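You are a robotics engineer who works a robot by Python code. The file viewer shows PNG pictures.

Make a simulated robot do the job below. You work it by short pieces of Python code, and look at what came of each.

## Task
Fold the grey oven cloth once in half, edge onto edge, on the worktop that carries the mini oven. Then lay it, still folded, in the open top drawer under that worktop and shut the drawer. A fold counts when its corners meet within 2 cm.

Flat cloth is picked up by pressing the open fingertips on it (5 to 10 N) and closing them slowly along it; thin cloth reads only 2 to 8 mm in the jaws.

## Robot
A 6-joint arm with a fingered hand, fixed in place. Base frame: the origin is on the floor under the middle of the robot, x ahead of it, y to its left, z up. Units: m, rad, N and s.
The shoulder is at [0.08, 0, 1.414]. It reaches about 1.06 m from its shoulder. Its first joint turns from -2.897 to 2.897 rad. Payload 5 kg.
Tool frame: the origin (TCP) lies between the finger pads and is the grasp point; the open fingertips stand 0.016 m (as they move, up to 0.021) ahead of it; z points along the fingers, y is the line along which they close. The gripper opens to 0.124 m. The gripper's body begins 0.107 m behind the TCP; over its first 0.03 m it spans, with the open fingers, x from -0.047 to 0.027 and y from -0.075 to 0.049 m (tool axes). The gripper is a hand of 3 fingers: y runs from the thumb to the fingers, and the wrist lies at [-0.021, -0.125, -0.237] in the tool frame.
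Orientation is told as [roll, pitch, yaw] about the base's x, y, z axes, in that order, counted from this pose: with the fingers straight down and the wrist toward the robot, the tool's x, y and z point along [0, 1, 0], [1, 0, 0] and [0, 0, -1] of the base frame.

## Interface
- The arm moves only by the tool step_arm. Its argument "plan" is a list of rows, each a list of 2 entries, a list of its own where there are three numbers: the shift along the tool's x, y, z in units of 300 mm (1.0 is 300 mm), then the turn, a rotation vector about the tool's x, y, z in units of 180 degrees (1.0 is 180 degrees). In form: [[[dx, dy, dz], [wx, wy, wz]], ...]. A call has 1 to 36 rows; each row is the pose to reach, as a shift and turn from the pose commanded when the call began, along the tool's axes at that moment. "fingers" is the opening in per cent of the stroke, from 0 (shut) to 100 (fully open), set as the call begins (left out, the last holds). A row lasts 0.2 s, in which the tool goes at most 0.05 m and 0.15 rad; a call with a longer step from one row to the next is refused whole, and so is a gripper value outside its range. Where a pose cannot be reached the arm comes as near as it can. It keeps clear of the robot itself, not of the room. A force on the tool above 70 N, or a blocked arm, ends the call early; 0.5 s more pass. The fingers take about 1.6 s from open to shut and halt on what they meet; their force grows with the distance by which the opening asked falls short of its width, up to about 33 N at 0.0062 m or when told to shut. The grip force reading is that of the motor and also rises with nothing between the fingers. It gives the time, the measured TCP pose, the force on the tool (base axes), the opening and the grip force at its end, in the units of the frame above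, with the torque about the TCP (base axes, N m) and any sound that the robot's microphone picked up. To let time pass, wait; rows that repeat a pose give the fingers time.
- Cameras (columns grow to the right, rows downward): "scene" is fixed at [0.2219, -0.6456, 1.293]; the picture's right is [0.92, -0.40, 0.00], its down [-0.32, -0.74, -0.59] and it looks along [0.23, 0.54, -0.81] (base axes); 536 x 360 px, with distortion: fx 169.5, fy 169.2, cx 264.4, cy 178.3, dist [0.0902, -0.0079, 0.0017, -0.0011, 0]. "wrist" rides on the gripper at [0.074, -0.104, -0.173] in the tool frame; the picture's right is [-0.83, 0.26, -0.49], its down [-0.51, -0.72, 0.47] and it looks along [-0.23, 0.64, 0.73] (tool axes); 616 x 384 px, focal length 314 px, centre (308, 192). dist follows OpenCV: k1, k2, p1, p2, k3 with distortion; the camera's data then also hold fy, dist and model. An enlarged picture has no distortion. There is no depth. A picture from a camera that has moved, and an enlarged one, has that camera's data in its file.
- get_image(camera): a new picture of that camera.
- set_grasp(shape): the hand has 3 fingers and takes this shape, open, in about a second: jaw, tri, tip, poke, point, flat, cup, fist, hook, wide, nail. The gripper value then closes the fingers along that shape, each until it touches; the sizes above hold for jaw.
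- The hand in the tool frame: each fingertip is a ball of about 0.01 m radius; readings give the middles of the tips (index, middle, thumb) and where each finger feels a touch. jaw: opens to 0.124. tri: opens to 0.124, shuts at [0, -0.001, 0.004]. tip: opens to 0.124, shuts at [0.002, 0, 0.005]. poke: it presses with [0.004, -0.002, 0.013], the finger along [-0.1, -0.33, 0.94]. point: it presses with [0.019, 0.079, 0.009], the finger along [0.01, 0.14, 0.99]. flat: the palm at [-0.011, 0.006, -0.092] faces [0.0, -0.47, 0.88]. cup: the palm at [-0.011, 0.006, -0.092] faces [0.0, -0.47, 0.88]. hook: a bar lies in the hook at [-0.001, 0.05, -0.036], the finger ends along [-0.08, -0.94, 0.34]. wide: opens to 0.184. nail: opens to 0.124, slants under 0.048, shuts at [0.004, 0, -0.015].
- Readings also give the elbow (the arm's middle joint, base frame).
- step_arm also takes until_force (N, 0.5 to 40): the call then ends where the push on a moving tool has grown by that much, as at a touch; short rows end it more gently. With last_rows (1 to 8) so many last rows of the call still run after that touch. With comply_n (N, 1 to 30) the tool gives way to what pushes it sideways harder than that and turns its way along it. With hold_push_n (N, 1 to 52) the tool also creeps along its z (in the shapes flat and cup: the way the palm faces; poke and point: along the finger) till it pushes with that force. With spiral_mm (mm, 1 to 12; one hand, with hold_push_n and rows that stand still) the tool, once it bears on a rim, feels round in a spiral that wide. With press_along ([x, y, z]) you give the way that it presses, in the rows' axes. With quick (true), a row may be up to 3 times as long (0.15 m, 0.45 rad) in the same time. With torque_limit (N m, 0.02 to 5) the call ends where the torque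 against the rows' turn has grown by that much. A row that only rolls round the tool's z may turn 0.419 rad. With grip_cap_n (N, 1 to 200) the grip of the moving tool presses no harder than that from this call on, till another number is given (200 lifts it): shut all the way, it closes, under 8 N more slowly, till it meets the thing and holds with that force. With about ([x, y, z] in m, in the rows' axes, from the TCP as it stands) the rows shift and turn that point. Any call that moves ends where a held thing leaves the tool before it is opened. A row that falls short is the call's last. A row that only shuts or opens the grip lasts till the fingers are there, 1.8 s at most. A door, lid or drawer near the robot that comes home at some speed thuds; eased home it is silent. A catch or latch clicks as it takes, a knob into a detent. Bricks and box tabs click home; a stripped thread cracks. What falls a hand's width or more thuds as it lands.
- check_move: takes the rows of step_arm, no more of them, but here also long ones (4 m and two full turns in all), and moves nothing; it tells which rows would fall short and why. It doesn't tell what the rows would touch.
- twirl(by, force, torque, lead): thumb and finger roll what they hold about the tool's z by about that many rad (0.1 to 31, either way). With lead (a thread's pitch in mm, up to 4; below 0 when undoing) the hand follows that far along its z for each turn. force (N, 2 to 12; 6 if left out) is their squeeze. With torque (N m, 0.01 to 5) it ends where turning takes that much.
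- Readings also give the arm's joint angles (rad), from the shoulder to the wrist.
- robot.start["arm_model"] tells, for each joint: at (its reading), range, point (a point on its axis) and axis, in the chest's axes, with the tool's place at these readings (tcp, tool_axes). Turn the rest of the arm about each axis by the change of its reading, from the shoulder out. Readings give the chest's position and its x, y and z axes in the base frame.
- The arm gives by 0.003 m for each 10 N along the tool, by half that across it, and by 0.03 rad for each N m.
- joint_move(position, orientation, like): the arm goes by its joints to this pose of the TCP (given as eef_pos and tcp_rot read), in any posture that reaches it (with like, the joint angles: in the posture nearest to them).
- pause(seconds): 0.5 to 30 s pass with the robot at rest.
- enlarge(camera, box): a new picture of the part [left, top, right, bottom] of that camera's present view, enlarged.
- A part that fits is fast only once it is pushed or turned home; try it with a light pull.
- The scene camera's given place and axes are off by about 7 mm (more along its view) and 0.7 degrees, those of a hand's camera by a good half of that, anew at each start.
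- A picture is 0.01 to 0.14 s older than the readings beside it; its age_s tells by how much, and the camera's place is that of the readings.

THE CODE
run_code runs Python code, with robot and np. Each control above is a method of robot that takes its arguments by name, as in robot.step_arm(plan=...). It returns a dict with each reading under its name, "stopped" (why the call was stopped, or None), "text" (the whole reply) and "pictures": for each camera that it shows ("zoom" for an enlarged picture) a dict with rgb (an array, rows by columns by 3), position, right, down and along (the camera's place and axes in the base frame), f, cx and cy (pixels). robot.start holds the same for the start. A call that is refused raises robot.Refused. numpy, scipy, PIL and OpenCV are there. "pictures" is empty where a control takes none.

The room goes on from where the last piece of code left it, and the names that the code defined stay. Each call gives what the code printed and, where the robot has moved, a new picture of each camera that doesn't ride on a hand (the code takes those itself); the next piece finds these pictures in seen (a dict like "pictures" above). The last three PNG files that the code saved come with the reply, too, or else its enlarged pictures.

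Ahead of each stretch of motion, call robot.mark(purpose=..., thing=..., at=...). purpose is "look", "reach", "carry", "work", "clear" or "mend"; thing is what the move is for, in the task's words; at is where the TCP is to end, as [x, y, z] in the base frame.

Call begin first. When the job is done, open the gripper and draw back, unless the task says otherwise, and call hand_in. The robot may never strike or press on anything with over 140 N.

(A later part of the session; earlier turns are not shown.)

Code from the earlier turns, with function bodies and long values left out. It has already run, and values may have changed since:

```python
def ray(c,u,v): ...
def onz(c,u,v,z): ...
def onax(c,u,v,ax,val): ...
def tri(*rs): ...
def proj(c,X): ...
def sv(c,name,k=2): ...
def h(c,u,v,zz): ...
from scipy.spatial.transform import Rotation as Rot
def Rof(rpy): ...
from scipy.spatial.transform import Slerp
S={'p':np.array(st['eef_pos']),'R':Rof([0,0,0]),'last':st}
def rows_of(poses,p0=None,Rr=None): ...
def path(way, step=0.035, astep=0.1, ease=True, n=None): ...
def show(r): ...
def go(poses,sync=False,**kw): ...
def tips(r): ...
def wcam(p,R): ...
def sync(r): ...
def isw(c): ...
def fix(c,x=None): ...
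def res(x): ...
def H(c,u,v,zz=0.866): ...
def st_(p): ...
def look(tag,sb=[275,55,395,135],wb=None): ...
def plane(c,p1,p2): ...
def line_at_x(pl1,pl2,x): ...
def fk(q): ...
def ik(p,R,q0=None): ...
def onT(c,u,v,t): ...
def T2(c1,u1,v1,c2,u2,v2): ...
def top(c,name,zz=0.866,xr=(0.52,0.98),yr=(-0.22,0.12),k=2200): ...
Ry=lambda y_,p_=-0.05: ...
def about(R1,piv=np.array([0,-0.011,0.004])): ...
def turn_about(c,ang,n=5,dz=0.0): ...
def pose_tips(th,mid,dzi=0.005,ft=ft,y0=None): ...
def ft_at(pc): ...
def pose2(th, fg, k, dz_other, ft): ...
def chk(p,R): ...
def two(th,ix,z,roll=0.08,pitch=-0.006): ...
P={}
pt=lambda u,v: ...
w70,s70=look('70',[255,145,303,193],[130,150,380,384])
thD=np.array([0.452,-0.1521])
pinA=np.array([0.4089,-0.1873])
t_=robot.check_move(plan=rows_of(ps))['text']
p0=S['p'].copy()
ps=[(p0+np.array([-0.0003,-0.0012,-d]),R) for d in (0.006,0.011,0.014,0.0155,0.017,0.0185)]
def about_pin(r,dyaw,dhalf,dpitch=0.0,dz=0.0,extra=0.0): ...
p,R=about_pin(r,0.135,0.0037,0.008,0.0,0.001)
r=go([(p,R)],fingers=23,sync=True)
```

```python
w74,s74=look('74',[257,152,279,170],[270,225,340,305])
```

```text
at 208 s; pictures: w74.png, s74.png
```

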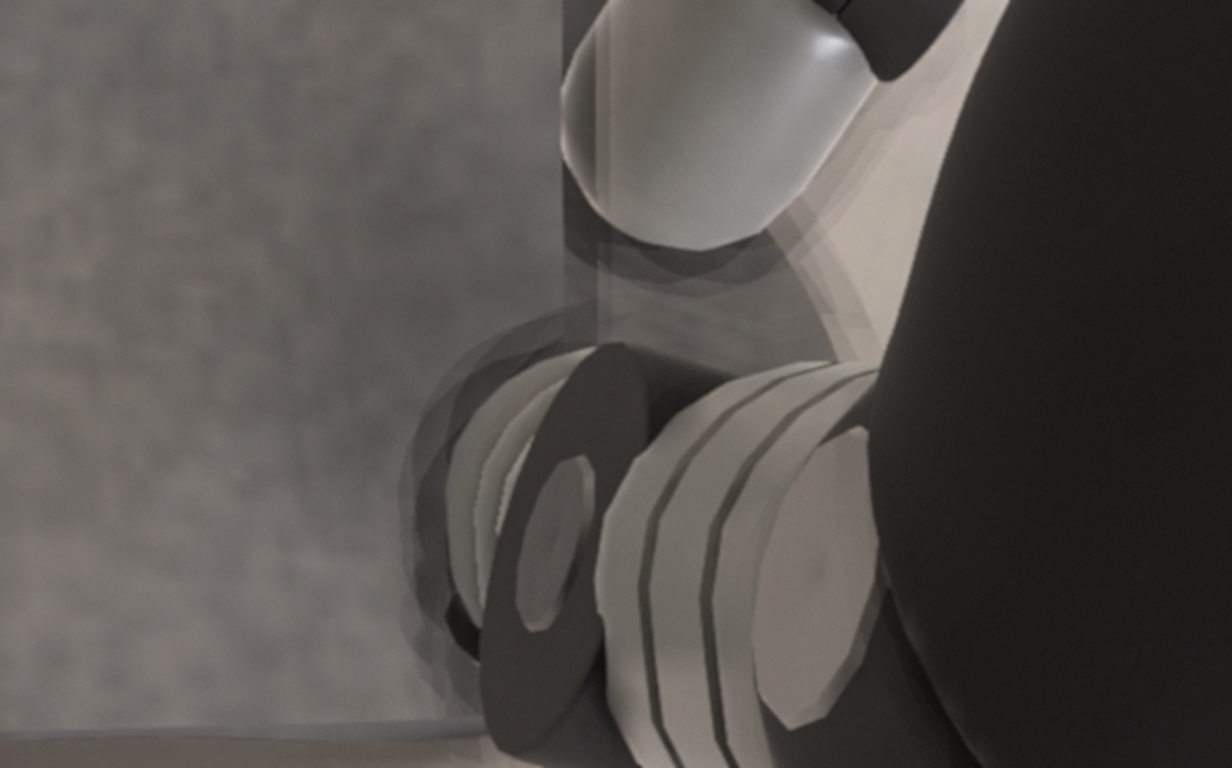

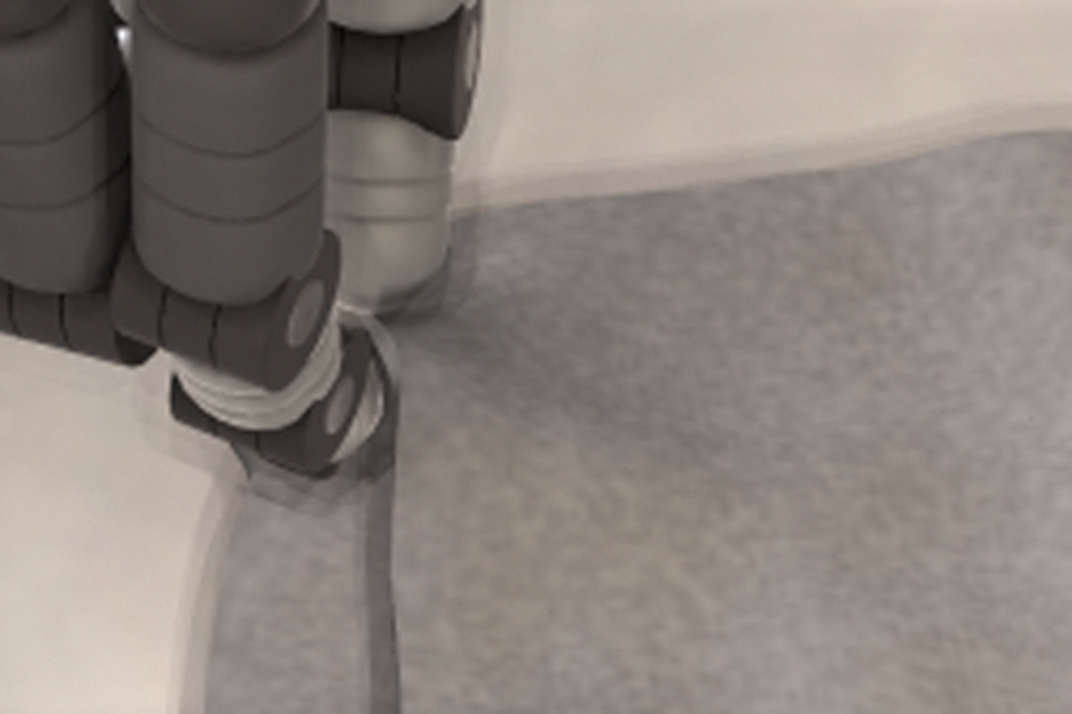

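```python
p0=S['p'].copy();R=S['R']
ps=[(p0+np.array([0,0,0.014]),R),(p0+np.array([-0.004,0,0.032]),Rof([0.135,0,-2.30])),(np.array([0.402,-0.165,0.768]),Rof([0.125,0,-2.26]))]
print(robot.check_move(plan=rows_of(ps))['text'])
robot.mark(purpose='mend',thing='grey oven cloth',at=ps[-1][0].tolist())
r=go(ps)
print(np.round(tips(r),4))
w75,s75=look('75',[255,145,303,193],[130,130,380,384])
```

```text
every row is in reach
fingertips at the last pose, as now bent (base frame): [[0.396, -0.179, 0.763], [0.39, -0.149, 0.832], [0.414, -0.154, 0.765]]
{'stopped': 'stopped in row 3: the held thing left the tool; the commanded pose is now the measured one', 'clock': 208.6, 'eef_pos': [0.4204, -0.1717, 0.7466], 'tcp_rot': [0.137, 0.002, -2.312], 'wrist_force': [-0.7, 0.4, 0.6], 'moment': [-0.01, -0.03, 0.01], 'grip_width': 0.0285, 'finger_force': 0.0, 'shape': 'tip', 'fingertips': [[0.001, 0.0241, 0.0046], [-0.0122, -0.0042, -0.0584], [0.0003, -0.0253, 0.0028]], 'joint angles': [0.112, -0.052, 0.0, 1.681, -0.614, -1.887, 2.128], 'elbow': [0.0943, -0.0031, 0.9964], "joints allow a turn about the tool's z of": [0.175, -0.873], 'stopped in row 3': 'the held thing left the tool; the commanded pose is now the measured one'}
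[[ 0.4053 -0.1906  0.7421]
 [ 0.4084 -0.1551  0.8028]
 [ 0.438  -0.1535  0.7439]]
at 209 s; pictures: scene, w75.png, s75.png
```

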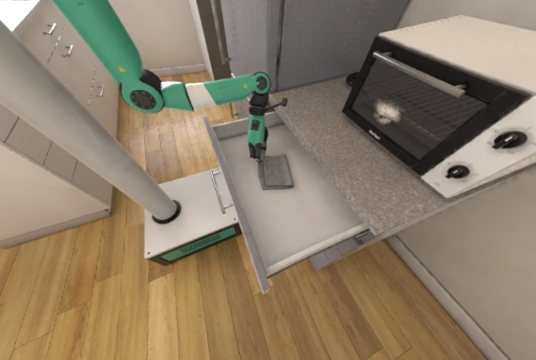

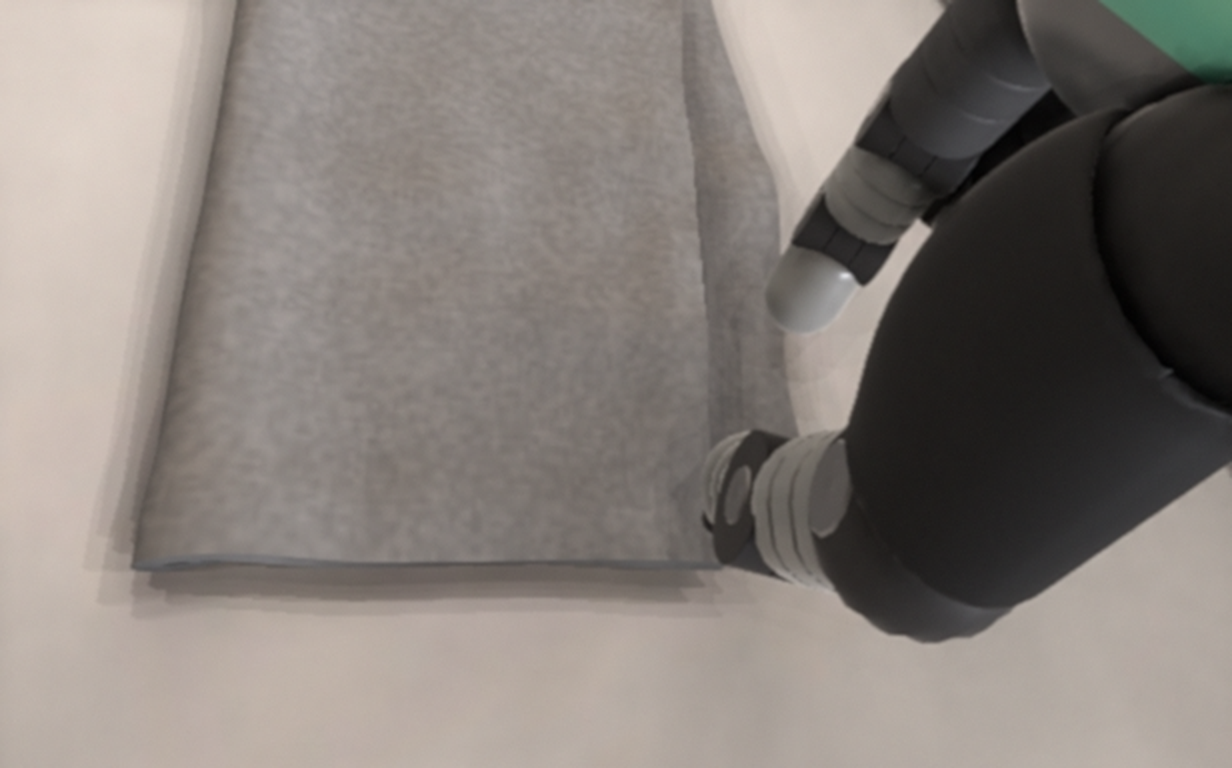

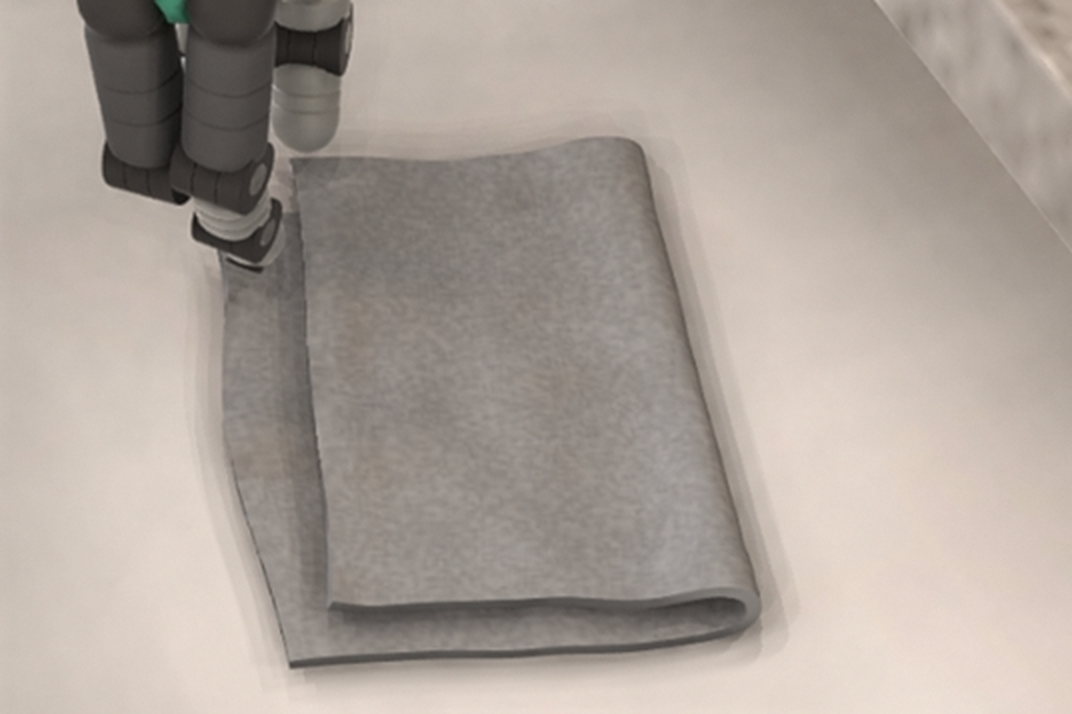

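```python
w76=robot.get_image(camera='wrist')['pictures']['wrist'];sv(w76,'w76.png')
top(w76,'t76.png',0.709,(0.34,0.56),(-0.38,-0.12),4000);
for nm,(a,b,z) in dict(B=(289,661,0.7075),C=(330,603,0.716),D=(292,158,0.715)).items(): print(nm,np.round(H(s75,a,b,z),4))
for nm,(a,b,z) in dict(B=(293,667,0.7075),C=(329,598,0.716),D=(319,152,0.715),A=(240,210,0.7075)).items(): print('before',nm,np.round(H(s70,a,b,z),4))
```

```text
B [ 0.3644 -0.3103  0.7075]
C [ 0.3802 -0.302   0.716 ]
D [ 0.4352 -0.1413  0.715 ]
before B [ 0.3647 -0.3125  0.7075]
before C [ 0.3806 -0.3004  0.716 ]
before D [ 0.4442 -0.1422  0.715 ]
before A [ 0.4141 -0.1492  0.7075]
at 209 s; pictures: w76.png, t76.png
```

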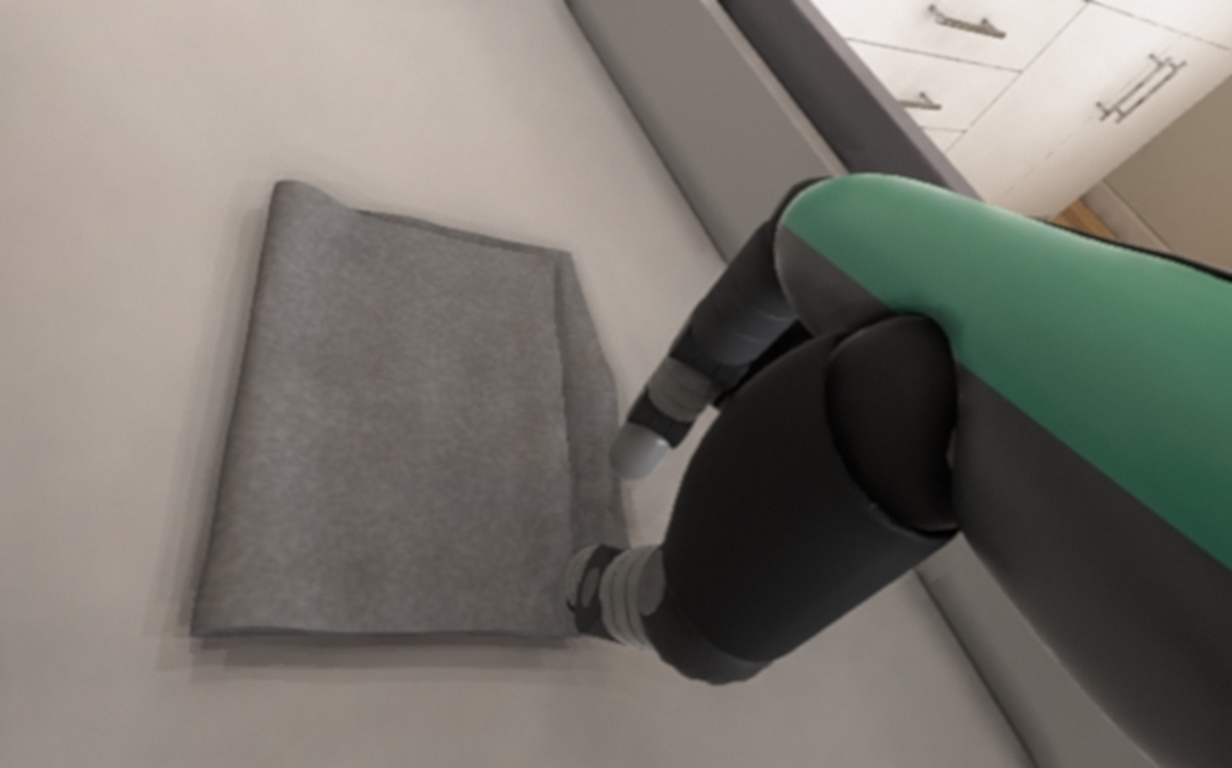

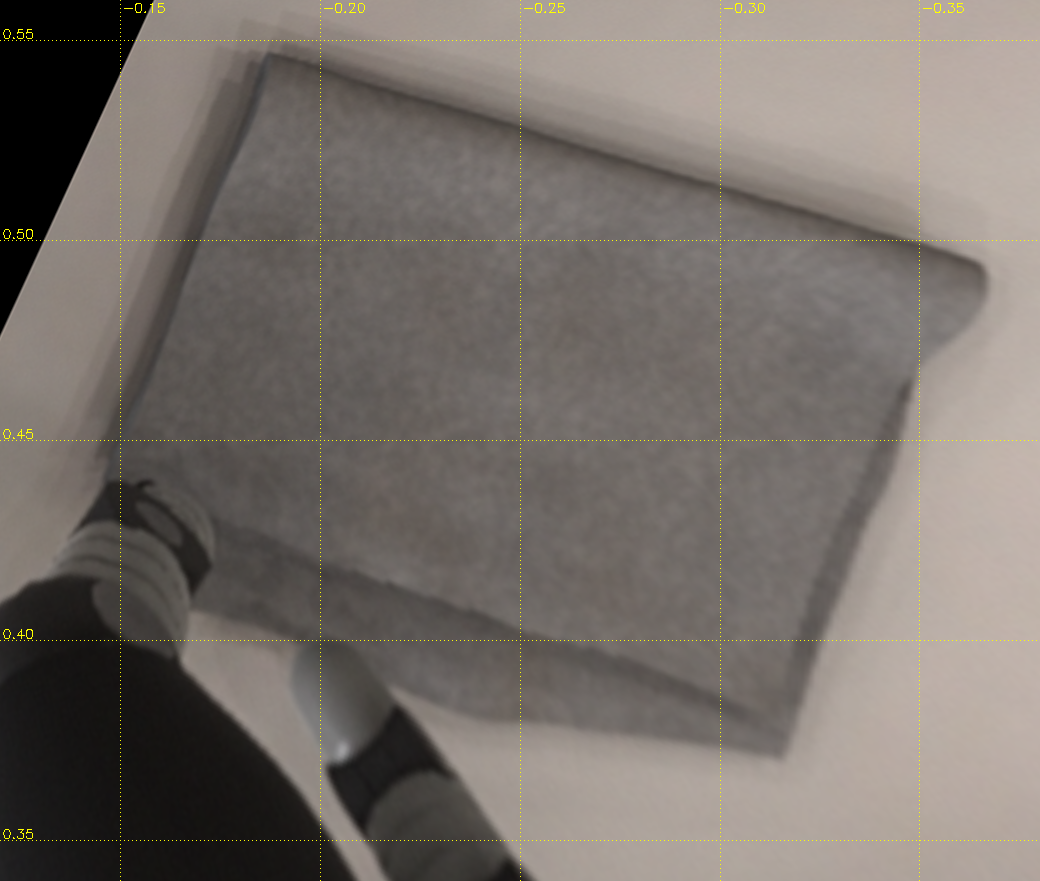

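```python
p,R,_=two((0.393,-0.215),(0.396,-0.2906),0.741,roll=0.0,pitch=-0.05)
p[:2]-=(R@np.array([0.0002,-0.0005,0.0045]))[:2]
ps=path([((S['p']+p)/2+np.array([0,0,0.008]),Slerp([0,1],Rot.from_matrix([S['R'],R]))(0.5).as_matrix()),(p,R)],astep=0.12)
t_=robot.check_move(plan=rows_of(ps+[(p-np.array([0,0,0.018]),R)]))['text'];print(p,len(ps),t_,fk(ik(p,R)[0])[2][3])
assert t_.startswith('every')
robot.mark(purpose='mend',thing='grey oven cloth',at=[float(p[0]),float(p[1]),0.724])
r=go(ps,fingers=44)
print(np.round(tips(r),4))
w77,s77=look('77',[255,145,303,193],[170,150,400,384])
```

```text
[ 0.3943 -0.2531  0.741 ] 8 every row is in reach
fingertips at the last pose, as now bent (base frame): [[0.397, -0.277, 0.718], [0.383, -0.246, 0.78], [0.394, -0.228, 0.718]] [0.0255 0.021  1.0008]
{'stopped': None, 'clock': 210.7, 'eef_pos': [0.394, -0.2529, 0.74], 'tcp_rot': [0.003, -0.046, -1.531], 'wrist_force': [-0.2, -0.3, 0.0], 'moment': [-0.01, -0.04, -0.03], 'grip_width': 0.0521, 'finger_force': 0.1, 'shape': 'tip', 'fingertips': [[-0.0001, 0.0372, 0.0055], [-0.0124, -0.0041, -0.0569], [0.0004, -0.0377, 0.0042]], 'joint angles': [0.391, -0.236, 0.0, 1.838, -0.639, -1.323, 1.211], 'elbow': [0.028, 0.0216, 0.9973], "joints allow a turn about the tool's z of": [1.222, -2.967]}
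[[ 0.3954 -0.2903  0.7362]
 [ 0.3812 -0.2467  0.7966]
 [ 0.3929 -0.2154  0.7341]]
at 211 s; pictures: scene, w77.png, s77.png
```

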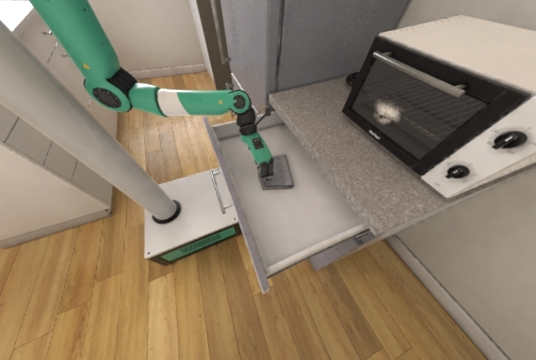

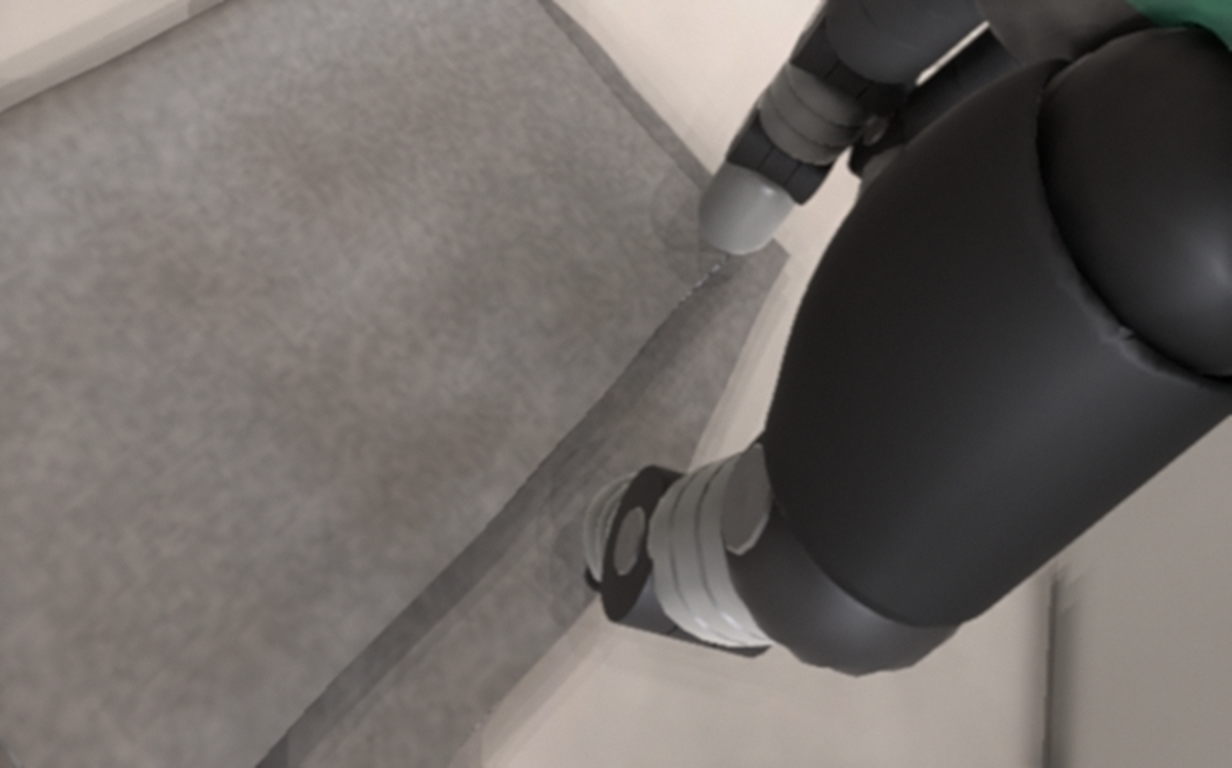

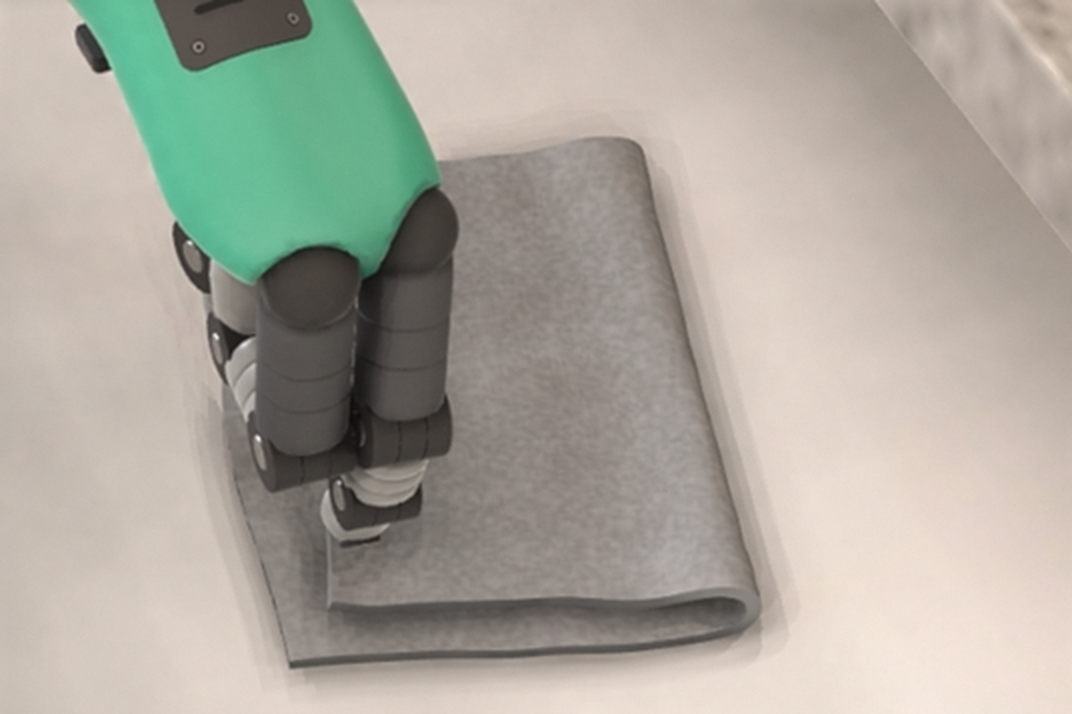

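```python
R=Rof([0.0,-0.067,-1.531]);p0=S['p'].copy()
ps=[(p0+np.array([0.0005,0,-d]),R) for d in (0.006,0.011,0.014,0.0155,0.017,0.0185,0.02)]
r=go(ps,until_force=4.5)
print(np.round(tips(r),4))
w78,s78=look('78',[255,145,303,193],[170,150,400,384])
```

```text
{'stopped': "stopped in row 7: the force on the tool changed by as much as was asked; the commanded pose now lies on the row's line, as far along as the tool got", 'clock': 212.6, 'eef_pos': [0.3969, -0.2532, 0.7266], 'tcp_rot': [0.003, -0.064, -1.531], 'wrist_force': [-0.1, 0.1, 2.5], 'moment': [0.08, -0.01, 0.01], 'grip_width': 0.0549, 'finger_force': 0.0, 'shape': 'tip', 'fingertips': [[0.0001, 0.0368, 0.0037], [-0.0124, -0.0041, -0.0569], [0.0004, -0.0377, 0.0042]], 'joint angles': [0.377, -0.236, 0.0, 1.787, -0.668, -1.286, 1.262], 'elbow': [0.0255, 0.0201, 1.0013], "joints allow a turn about the tool's z of": [1.222, -3.142], 'stopped in row 7': "the force on the tool changed by as much as was asked; the commanded pose now lies on the row's line, as far along as the tool got"}
[[ 0.3985 -0.2901  0.7253]
 [ 0.384  -0.246   0.7831]
 [ 0.3958 -0.2159  0.72  ]]
at 213 s; pictures: scene, w78.png, s78.png
```

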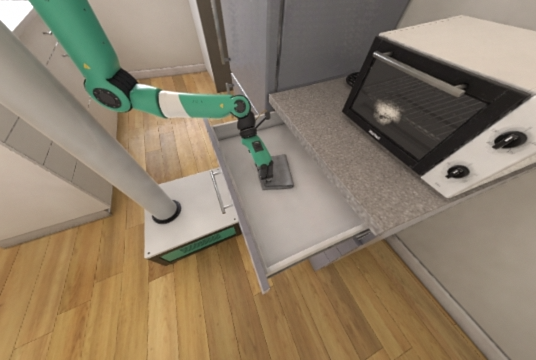

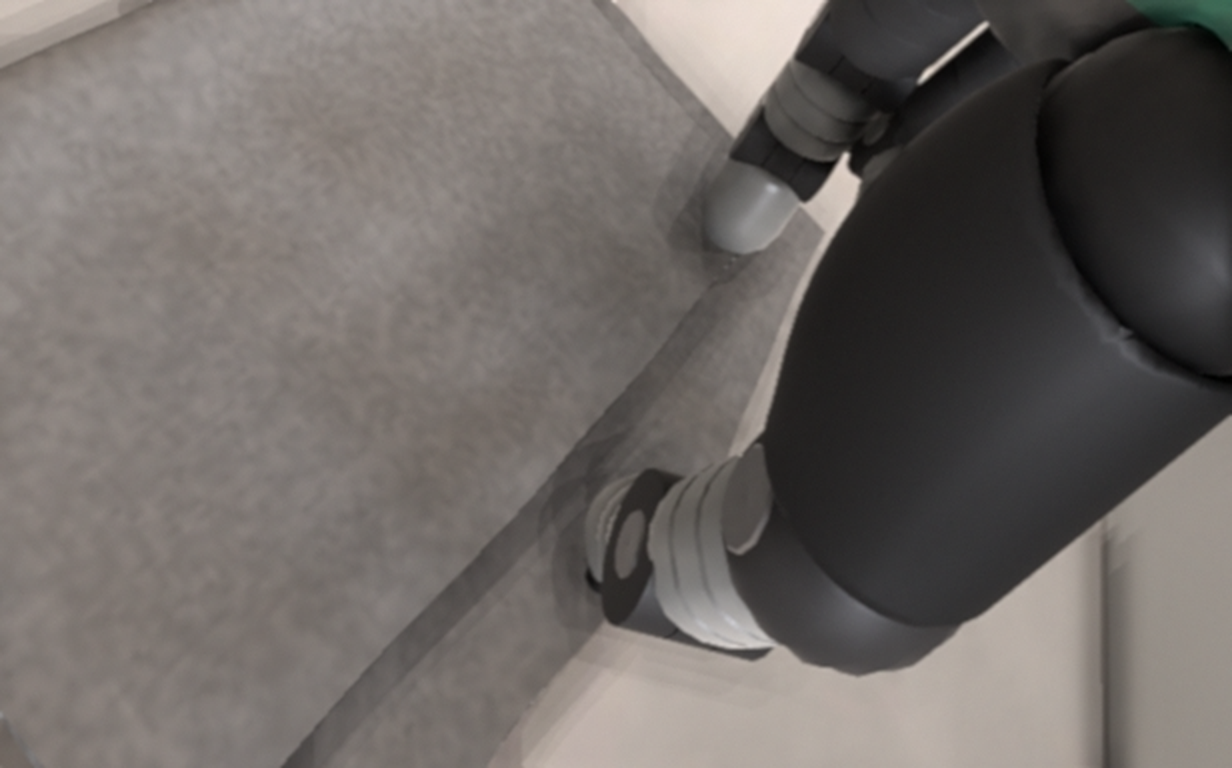

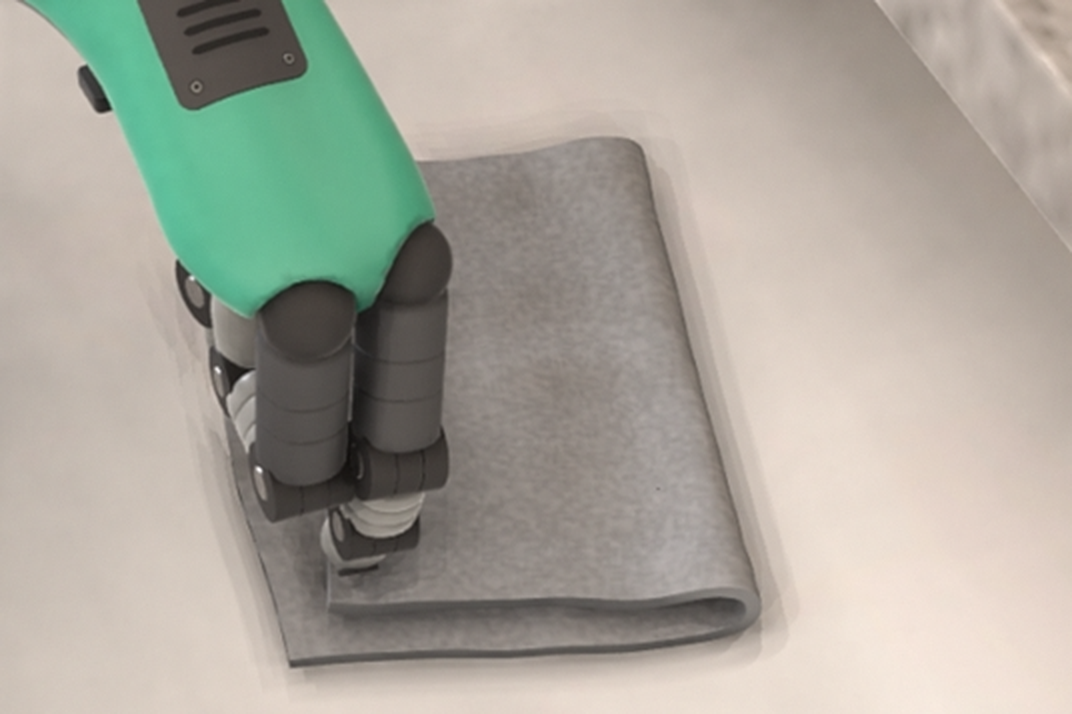

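```python
e=np.array(r['tcp_rot']);p=S['p']+np.array([0,0,-0.0011])
r=go([(p,Rof(e+np.array([0,0.017,0])))],sync=True)
print(np.round(tips(r),4))
```

```text
{'stopped': None, 'clock': 213.3, 'eef_pos': [0.3948, -0.2528, 0.7245], 'tcp_rot': [0.005, -0.046, -1.529], 'wrist_force': [-0.8, -0.3, 2.9], 'moment': [0.07, 0.0, -0.01], 'grip_width': 0.0535, 'finger_force': 0.1, 'shape': 'tip', 'fingertips': [[0.0006, 0.0371, 0.0057], [-0.0124, -0.0041, -0.0569], [0.0004, -0.0377, 0.0042]], 'joint angles': [0.389, -0.232, 0.0, 1.787, -0.649, -1.285, 1.244], 'elbow': [0.0281, 0.0211, 1.0017], "joints allow a turn about the tool's z of": [1.222, -3.142]}
[[ 0.397  -0.2901  0.7205]
 [ 0.3818 -0.2466  0.7811]
 [ 0.3937 -0.2153  0.7186]]
at 213 s; pictures: scene
```

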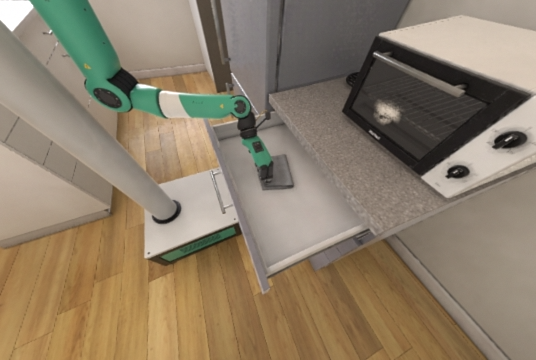

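```python
t=tips(r);pin=t[2];dr0=t[0];dr1=np.array([0.3845,-0.3168]);z0=S['p'][2]
ps=[]
for u,pt_,dz in ((0.5,-0.031,-0.0005),(1,-0.025,-0.0006),(1,-0.025,-0.0006),(1,-0.025,-0.0006)):
    p,R,pc=two(pin[:2],dr0[:2]+(dr1-dr0[:2])*u,z0+dz,roll=0.005,pitch=pt_)
    p[:2]-=(R@np.array([0.0005,-0.0003,0.0048]))[:2]
    ps.append((p,R))
print(ps[0][0]-S['p'],ps[1][0],pc)
ps+=[(ps[-1][0]+np.array([0,0,0.02]),ps[-1][1]),(np.array([0.388,-0.252,0.775]),Rof([0.02,-0.01,-1.74])),(np.array([0.385,-0.225,0.80]),Rof([0.02,0,-1.84]))]
t_=robot.check_move(plan=rows_of(ps))['text'];print(t_)
assert t_.startswith('every')
robot.mark(purpose='mend',thing='grey oven cloth',at=ps[-1][0].tolist())
r=go(ps,fingers=66,hold_push_n=5)
print(np.round(tips(r),4))
w79,s79=look('79',[255,145,303,198],[100,130,400,384])
```

```text
[-0.0031 -0.0067 -0.0005] [ 0.3885 -0.2662  0.7239] 66.67123016657999
every row is in reach
fingertips at the last pose, as now bent (base frame): [[0.376, -0.26, 0.794], [0.375, -0.217, 0.856], [0.396, -0.188, 0.795]]
{'stopped': None, 'clock': 215.2, 'eef_pos': [0.3846, -0.2263, 0.7875], 'tcp_rot': [0.019, -0.004, -1.839], 'wrist_force': [0.3, 0.6, -0.1], 'moment': [-0.04, -0.01, 0.0], 'grip_width': 0.0807, 'finger_force': 0.1, 'shape': 'tip', 'fingertips': [[0.0001, 0.0497, 0.0051], [-0.0124, -0.0041, -0.0569], [0.0005, -0.0515, 0.0042]], 'joint angles': [0.3, -0.194, 0.0, 1.939, -0.654, -1.676, 1.452], 'elbow': [0.0411, 0.0134, 0.9973], "joints allow a turn about the tool's z of": [0.524, -0.349]}
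[[ 0.3716 -0.2743  0.7826]
 [ 0.3727 -0.2186  0.8441]
 [ 0.3988 -0.1768  0.7831]]
at 215 s; pictures: scene, w79.png, s79.png
```

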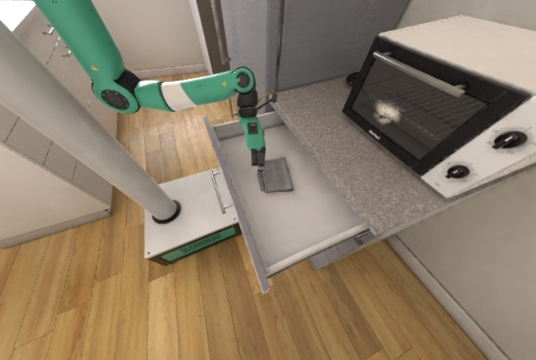

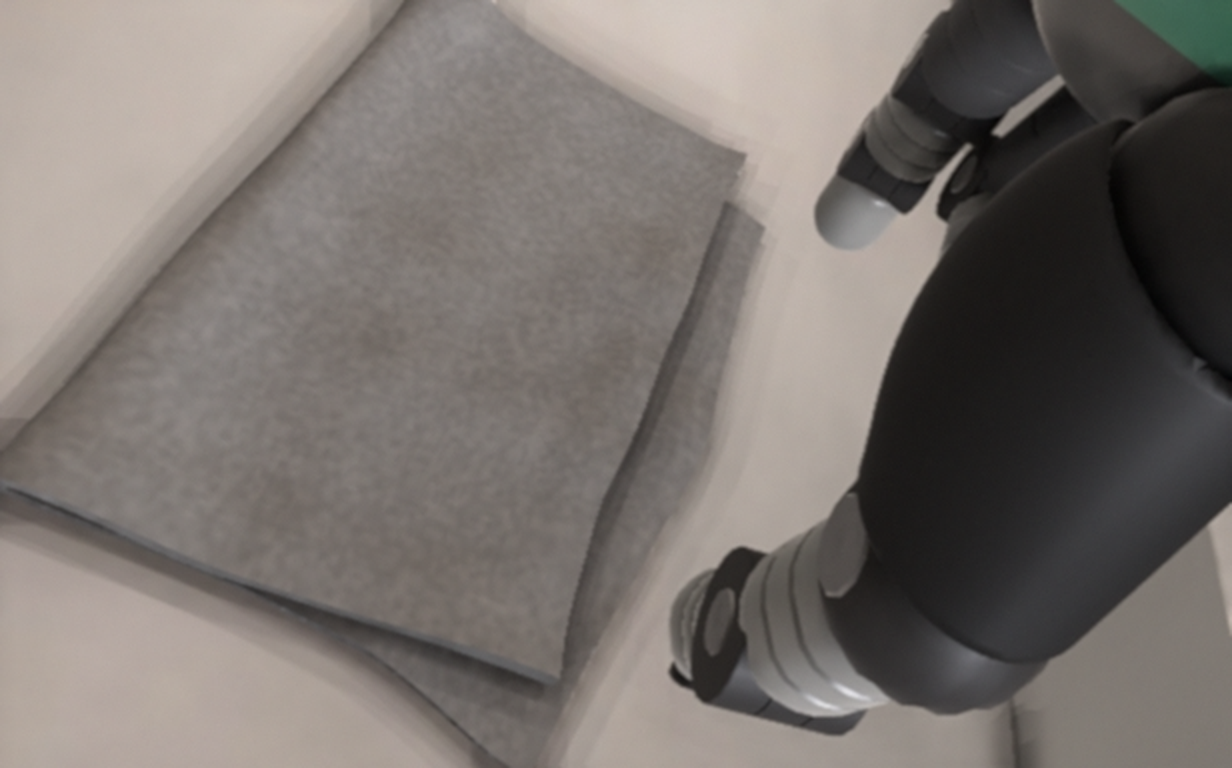

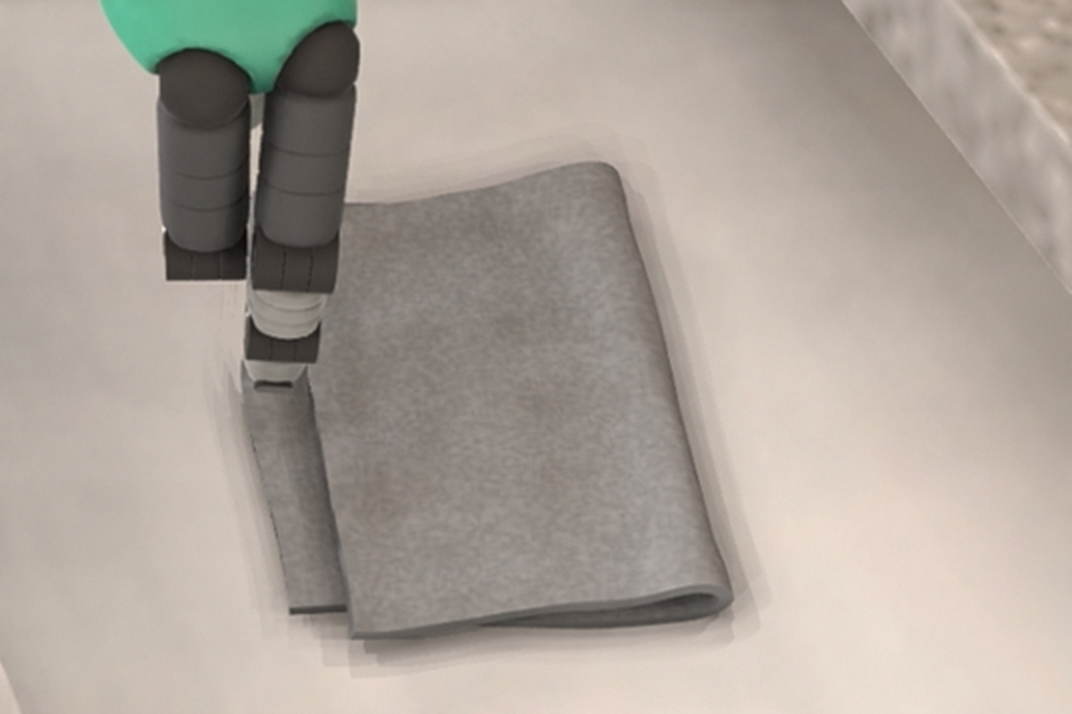

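```python
for nm,(a,b,c,d) in dict(B=(764,231,289,609),C=(747,153,351,633)).items():
    P[nm],e=T2(w79,a,b,s79,c,d);print(nm,np.round(P[nm],4),e)
print(P['C']-P['B'])
for nm,(a,b,z) in dict(D=(558,678,0.719),A=(527,785,0.709),B=(764,231,0.709),C=(747,153,0.717)).items(): print(nm,np.round(H(w79,a,b,z),4))
w80=robot.get_image(camera='wrist')['pictures']['wrist']
top(w80,'t80.png',0.709,(0.34,0.56),(-0.38,-0.12),4000);
w81,s81=look('81',[262,178,298,196],[170,300,300,384])
```

```text
B [ 0.3588 -0.3127  0.7075] 0.003
C [ 0.3712 -0.3338  0.718 ] 0.0037
[ 0.0124 -0.0211  0.0105]
D [ 0.4128 -0.1725  0.719 ]
A [ 0.4133 -0.152   0.709 ]
B [ 0.3622 -0.313   0.709 ]
C [ 0.3741 -0.3362  0.717 ]
at 215 s; pictures: t80.png, w81.png, s81.png
```

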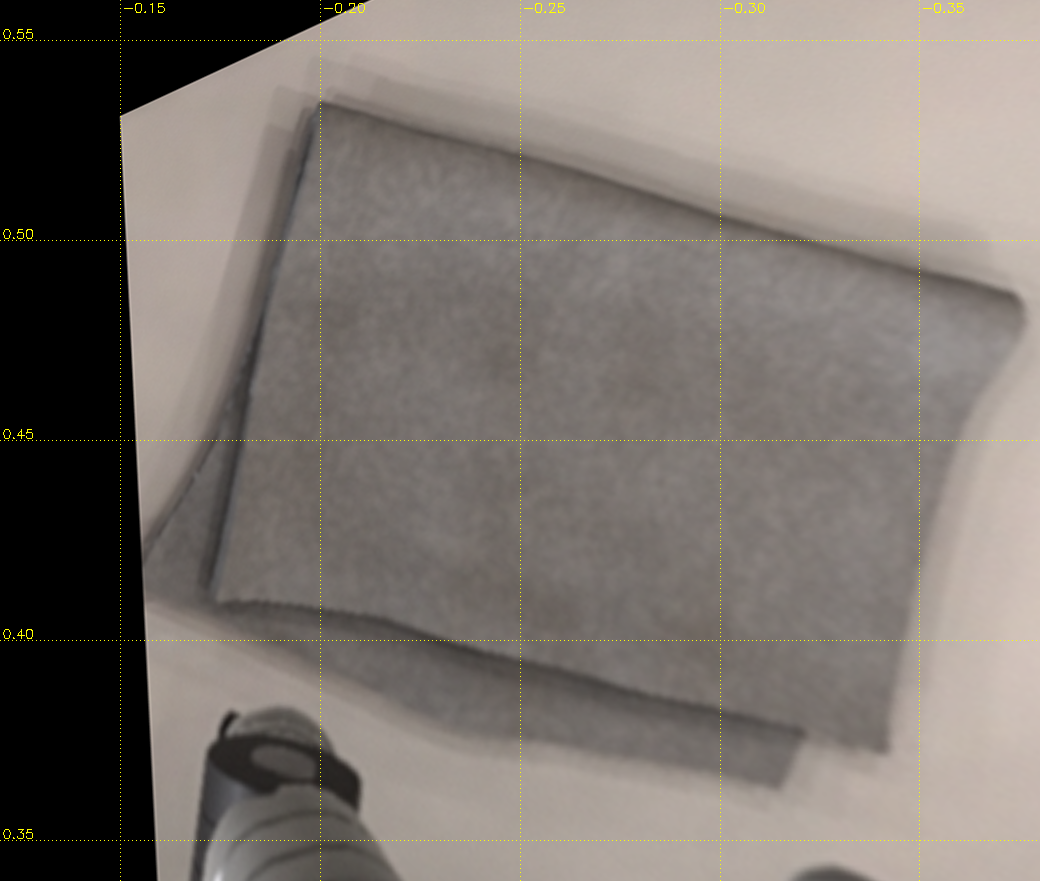

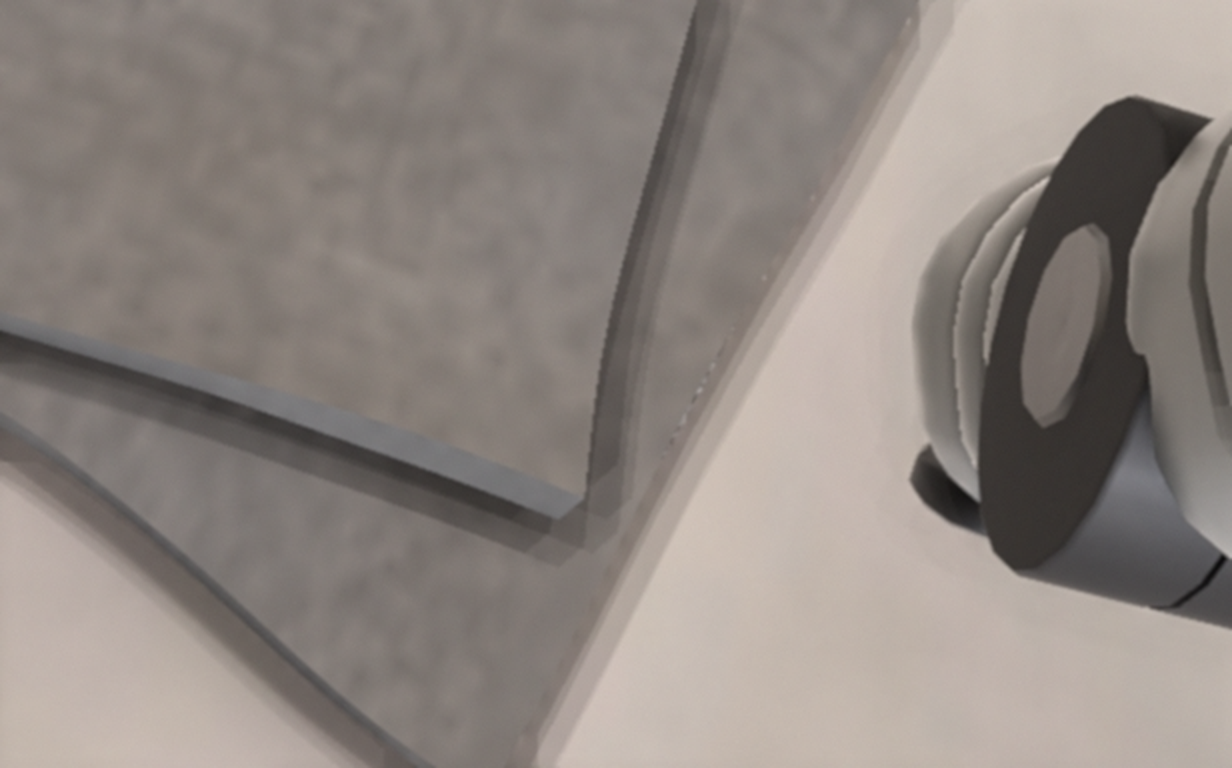

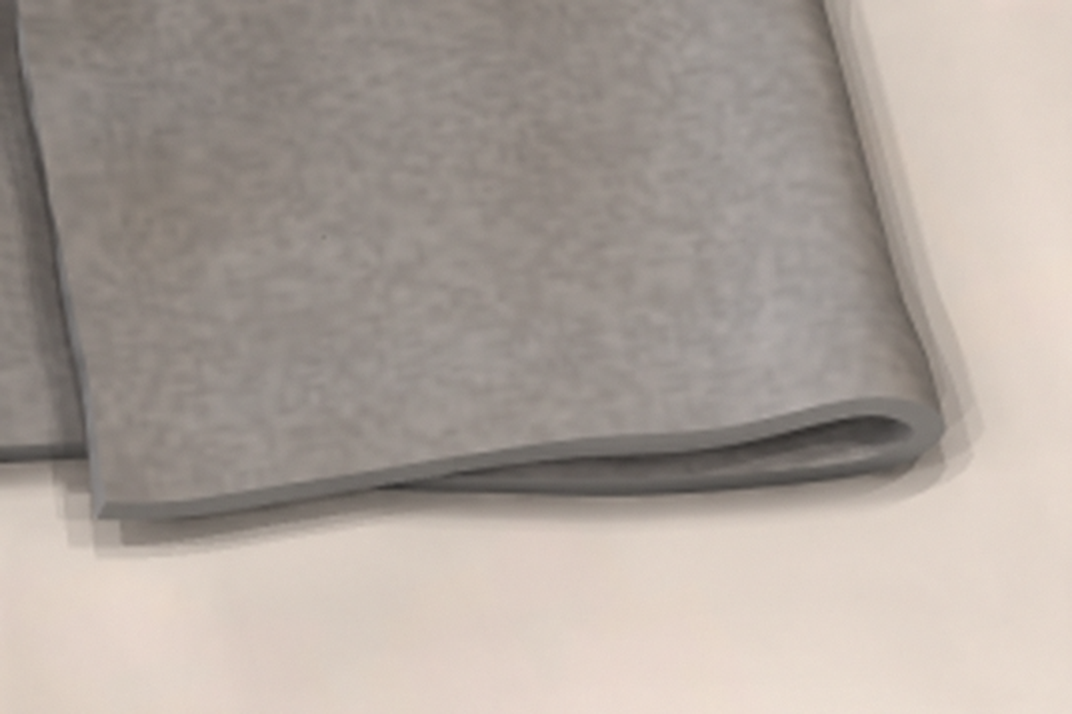

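```python
p,R,_=two((0.416,-0.1855),(0.3768,-0.2565),0.741,roll=0.06,pitch=0.036)
p[:2]-=(R@np.array([0.0002,-0.0005,0.0045]))[:2]
ps=path([(p,R)],n=5)
t_=robot.check_move(plan=rows_of(ps+[(p-np.array([0,0,0.018]),R)]))['text'];print(p,len(ps),t_,fk(ik(p,R)[0])[2][3])
assert t_.startswith('every')
robot.mark(purpose='mend',thing='grey oven cloth',at=[float(p[0]),float(p[1]),0.724])
r=go(ps,fingers=49)
print(np.round(tips(r),4))
w82,s82=look('82',[255,145,303,198],[170,150,400,384])
```

```text
[ 0.3957 -0.2214  0.741 ] 5 every row is in reach
fingertips at the last pose, as now bent (base frame): [[0.372, -0.264, 0.716], [0.384, -0.211, 0.779], [0.422, -0.175, 0.721]] [0.0663 0.0031 0.997 ]
{'stopped': None, 'clock': 216.7, 'eef_pos': [0.397, -0.2204, 0.7383], 'tcp_rot': [0.061, 0.035, -2.072], 'wrist_force': [0.8, 0.6, 0.0], 'moment': [0.0, -0.02, -0.01], 'grip_width': 0.0606, 'finger_force': 0.0, 'shape': 'tip', 'fingertips': [[-0.0005, 0.0401, 0.0051], [-0.0131, -0.0041, -0.0562], [-0.0007, -0.041, 0.003]], 'joint angles': [0.29, -0.129, 0.0, 1.759, -0.613, -1.693, 1.745], 'elbow': [0.066, 0.0005, 0.9956], "joints allow a turn about the tool's z of": [0.524, -0.524]}
[[ 0.3777 -0.2553  0.7318]
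 [ 0.3836 -0.2106  0.7937]
 [ 0.4163 -0.1841  0.7367]]
at 217 s; pictures: scene, w82.png, s82.png
```

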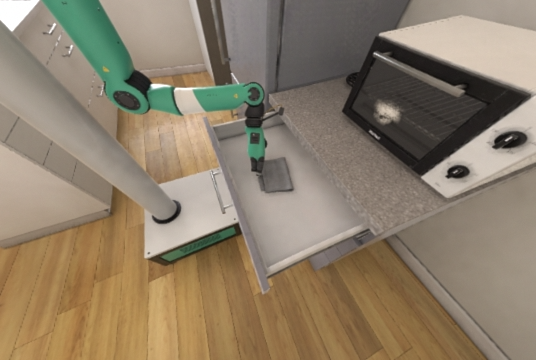

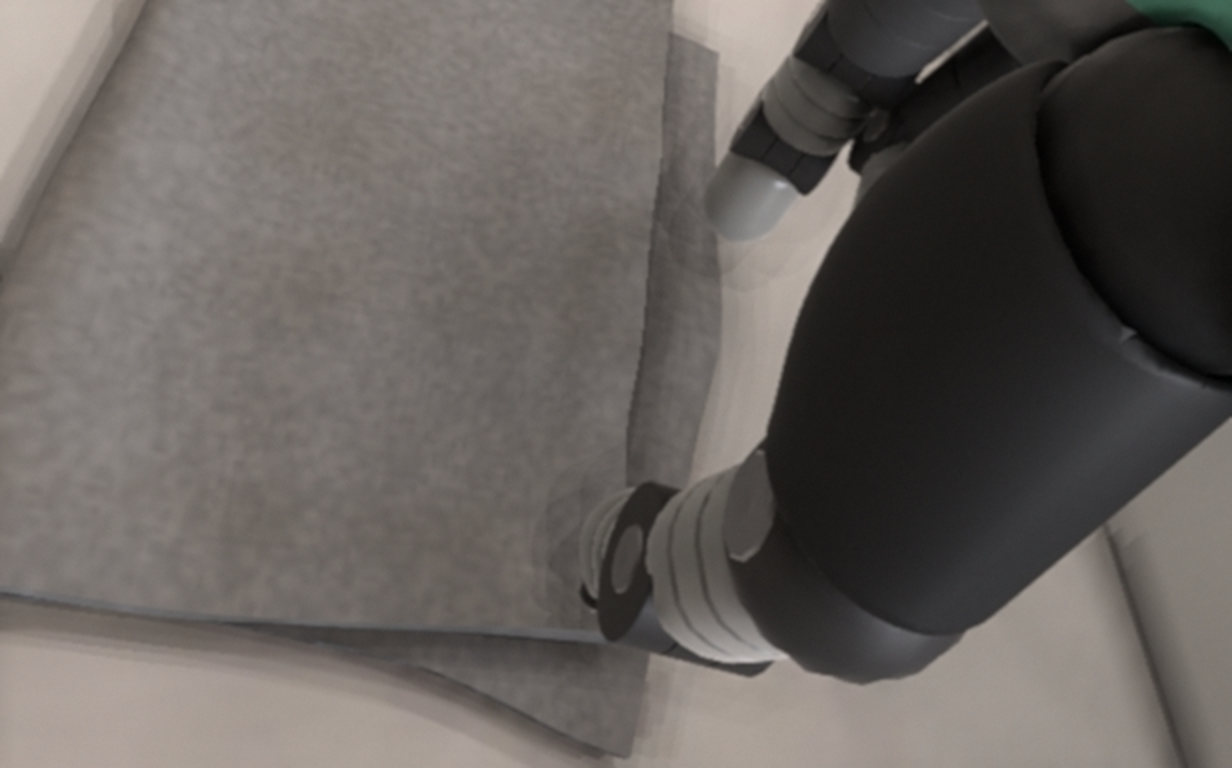

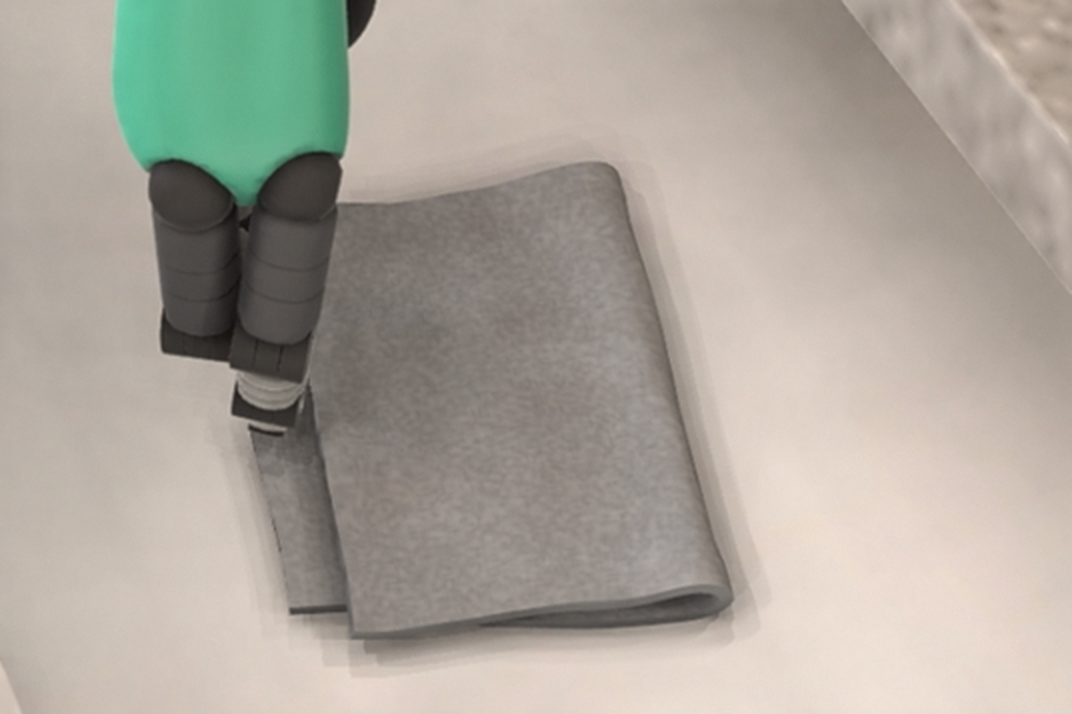

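```python
print(np.round(H(w82,629,755,0.709),4))
R=S['R'];p0=S['p'].copy()
ps=[(p0+np.array([0.0,-0.0003,-d]),R) for d in (0.006,0.011,0.014,0.016,0.0175,0.019,0.0205)]
r=go(ps,until_force=5)
print(np.round(tips(r),4))
w83,s83=look('83',[255,145,303,198],[170,150,400,384])
```

```text
[ 0.4144 -0.1541  0.709 ]
{'stopped': "stopped in row 7: the force on the tool changed by as much as was asked; the commanded pose now lies on the row's line, as far along as the tool got", 'clock': 218.9, 'eef_pos': [0.3969, -0.2216, 0.7236], 'tcp_rot': [0.059, 0.037, -2.071], 'wrist_force': [-0.5, 0.0, 2.0], 'moment': [0.02, -0.01, 0.01], 'grip_width': 0.0606, 'finger_force': 0.0, 'shape': 'tip', 'fingertips': [[-0.0005, 0.0401, 0.0051], [-0.0131, -0.0041, -0.0562], [-0.0007, -0.041, 0.003]], 'joint angles': [0.29, -0.126, 0.0, 1.714, -0.609, -1.658, 1.768], 'elbow': [0.0677, 0.0052, 0.9992], "joints allow a turn about the tool's z of": [0.698, -0.524], 'stopped in row 7': "the force on the tool changed by as much as was asked; the commanded pose now lies on the row's line, as far along as the tool got"}
[[ 0.3776 -0.2565  0.717 ]
 [ 0.3835 -0.2119  0.779 ]
 [ 0.4161 -0.1853  0.7221]]
at 219 s; pictures: scene, w83.png, s83.png
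```

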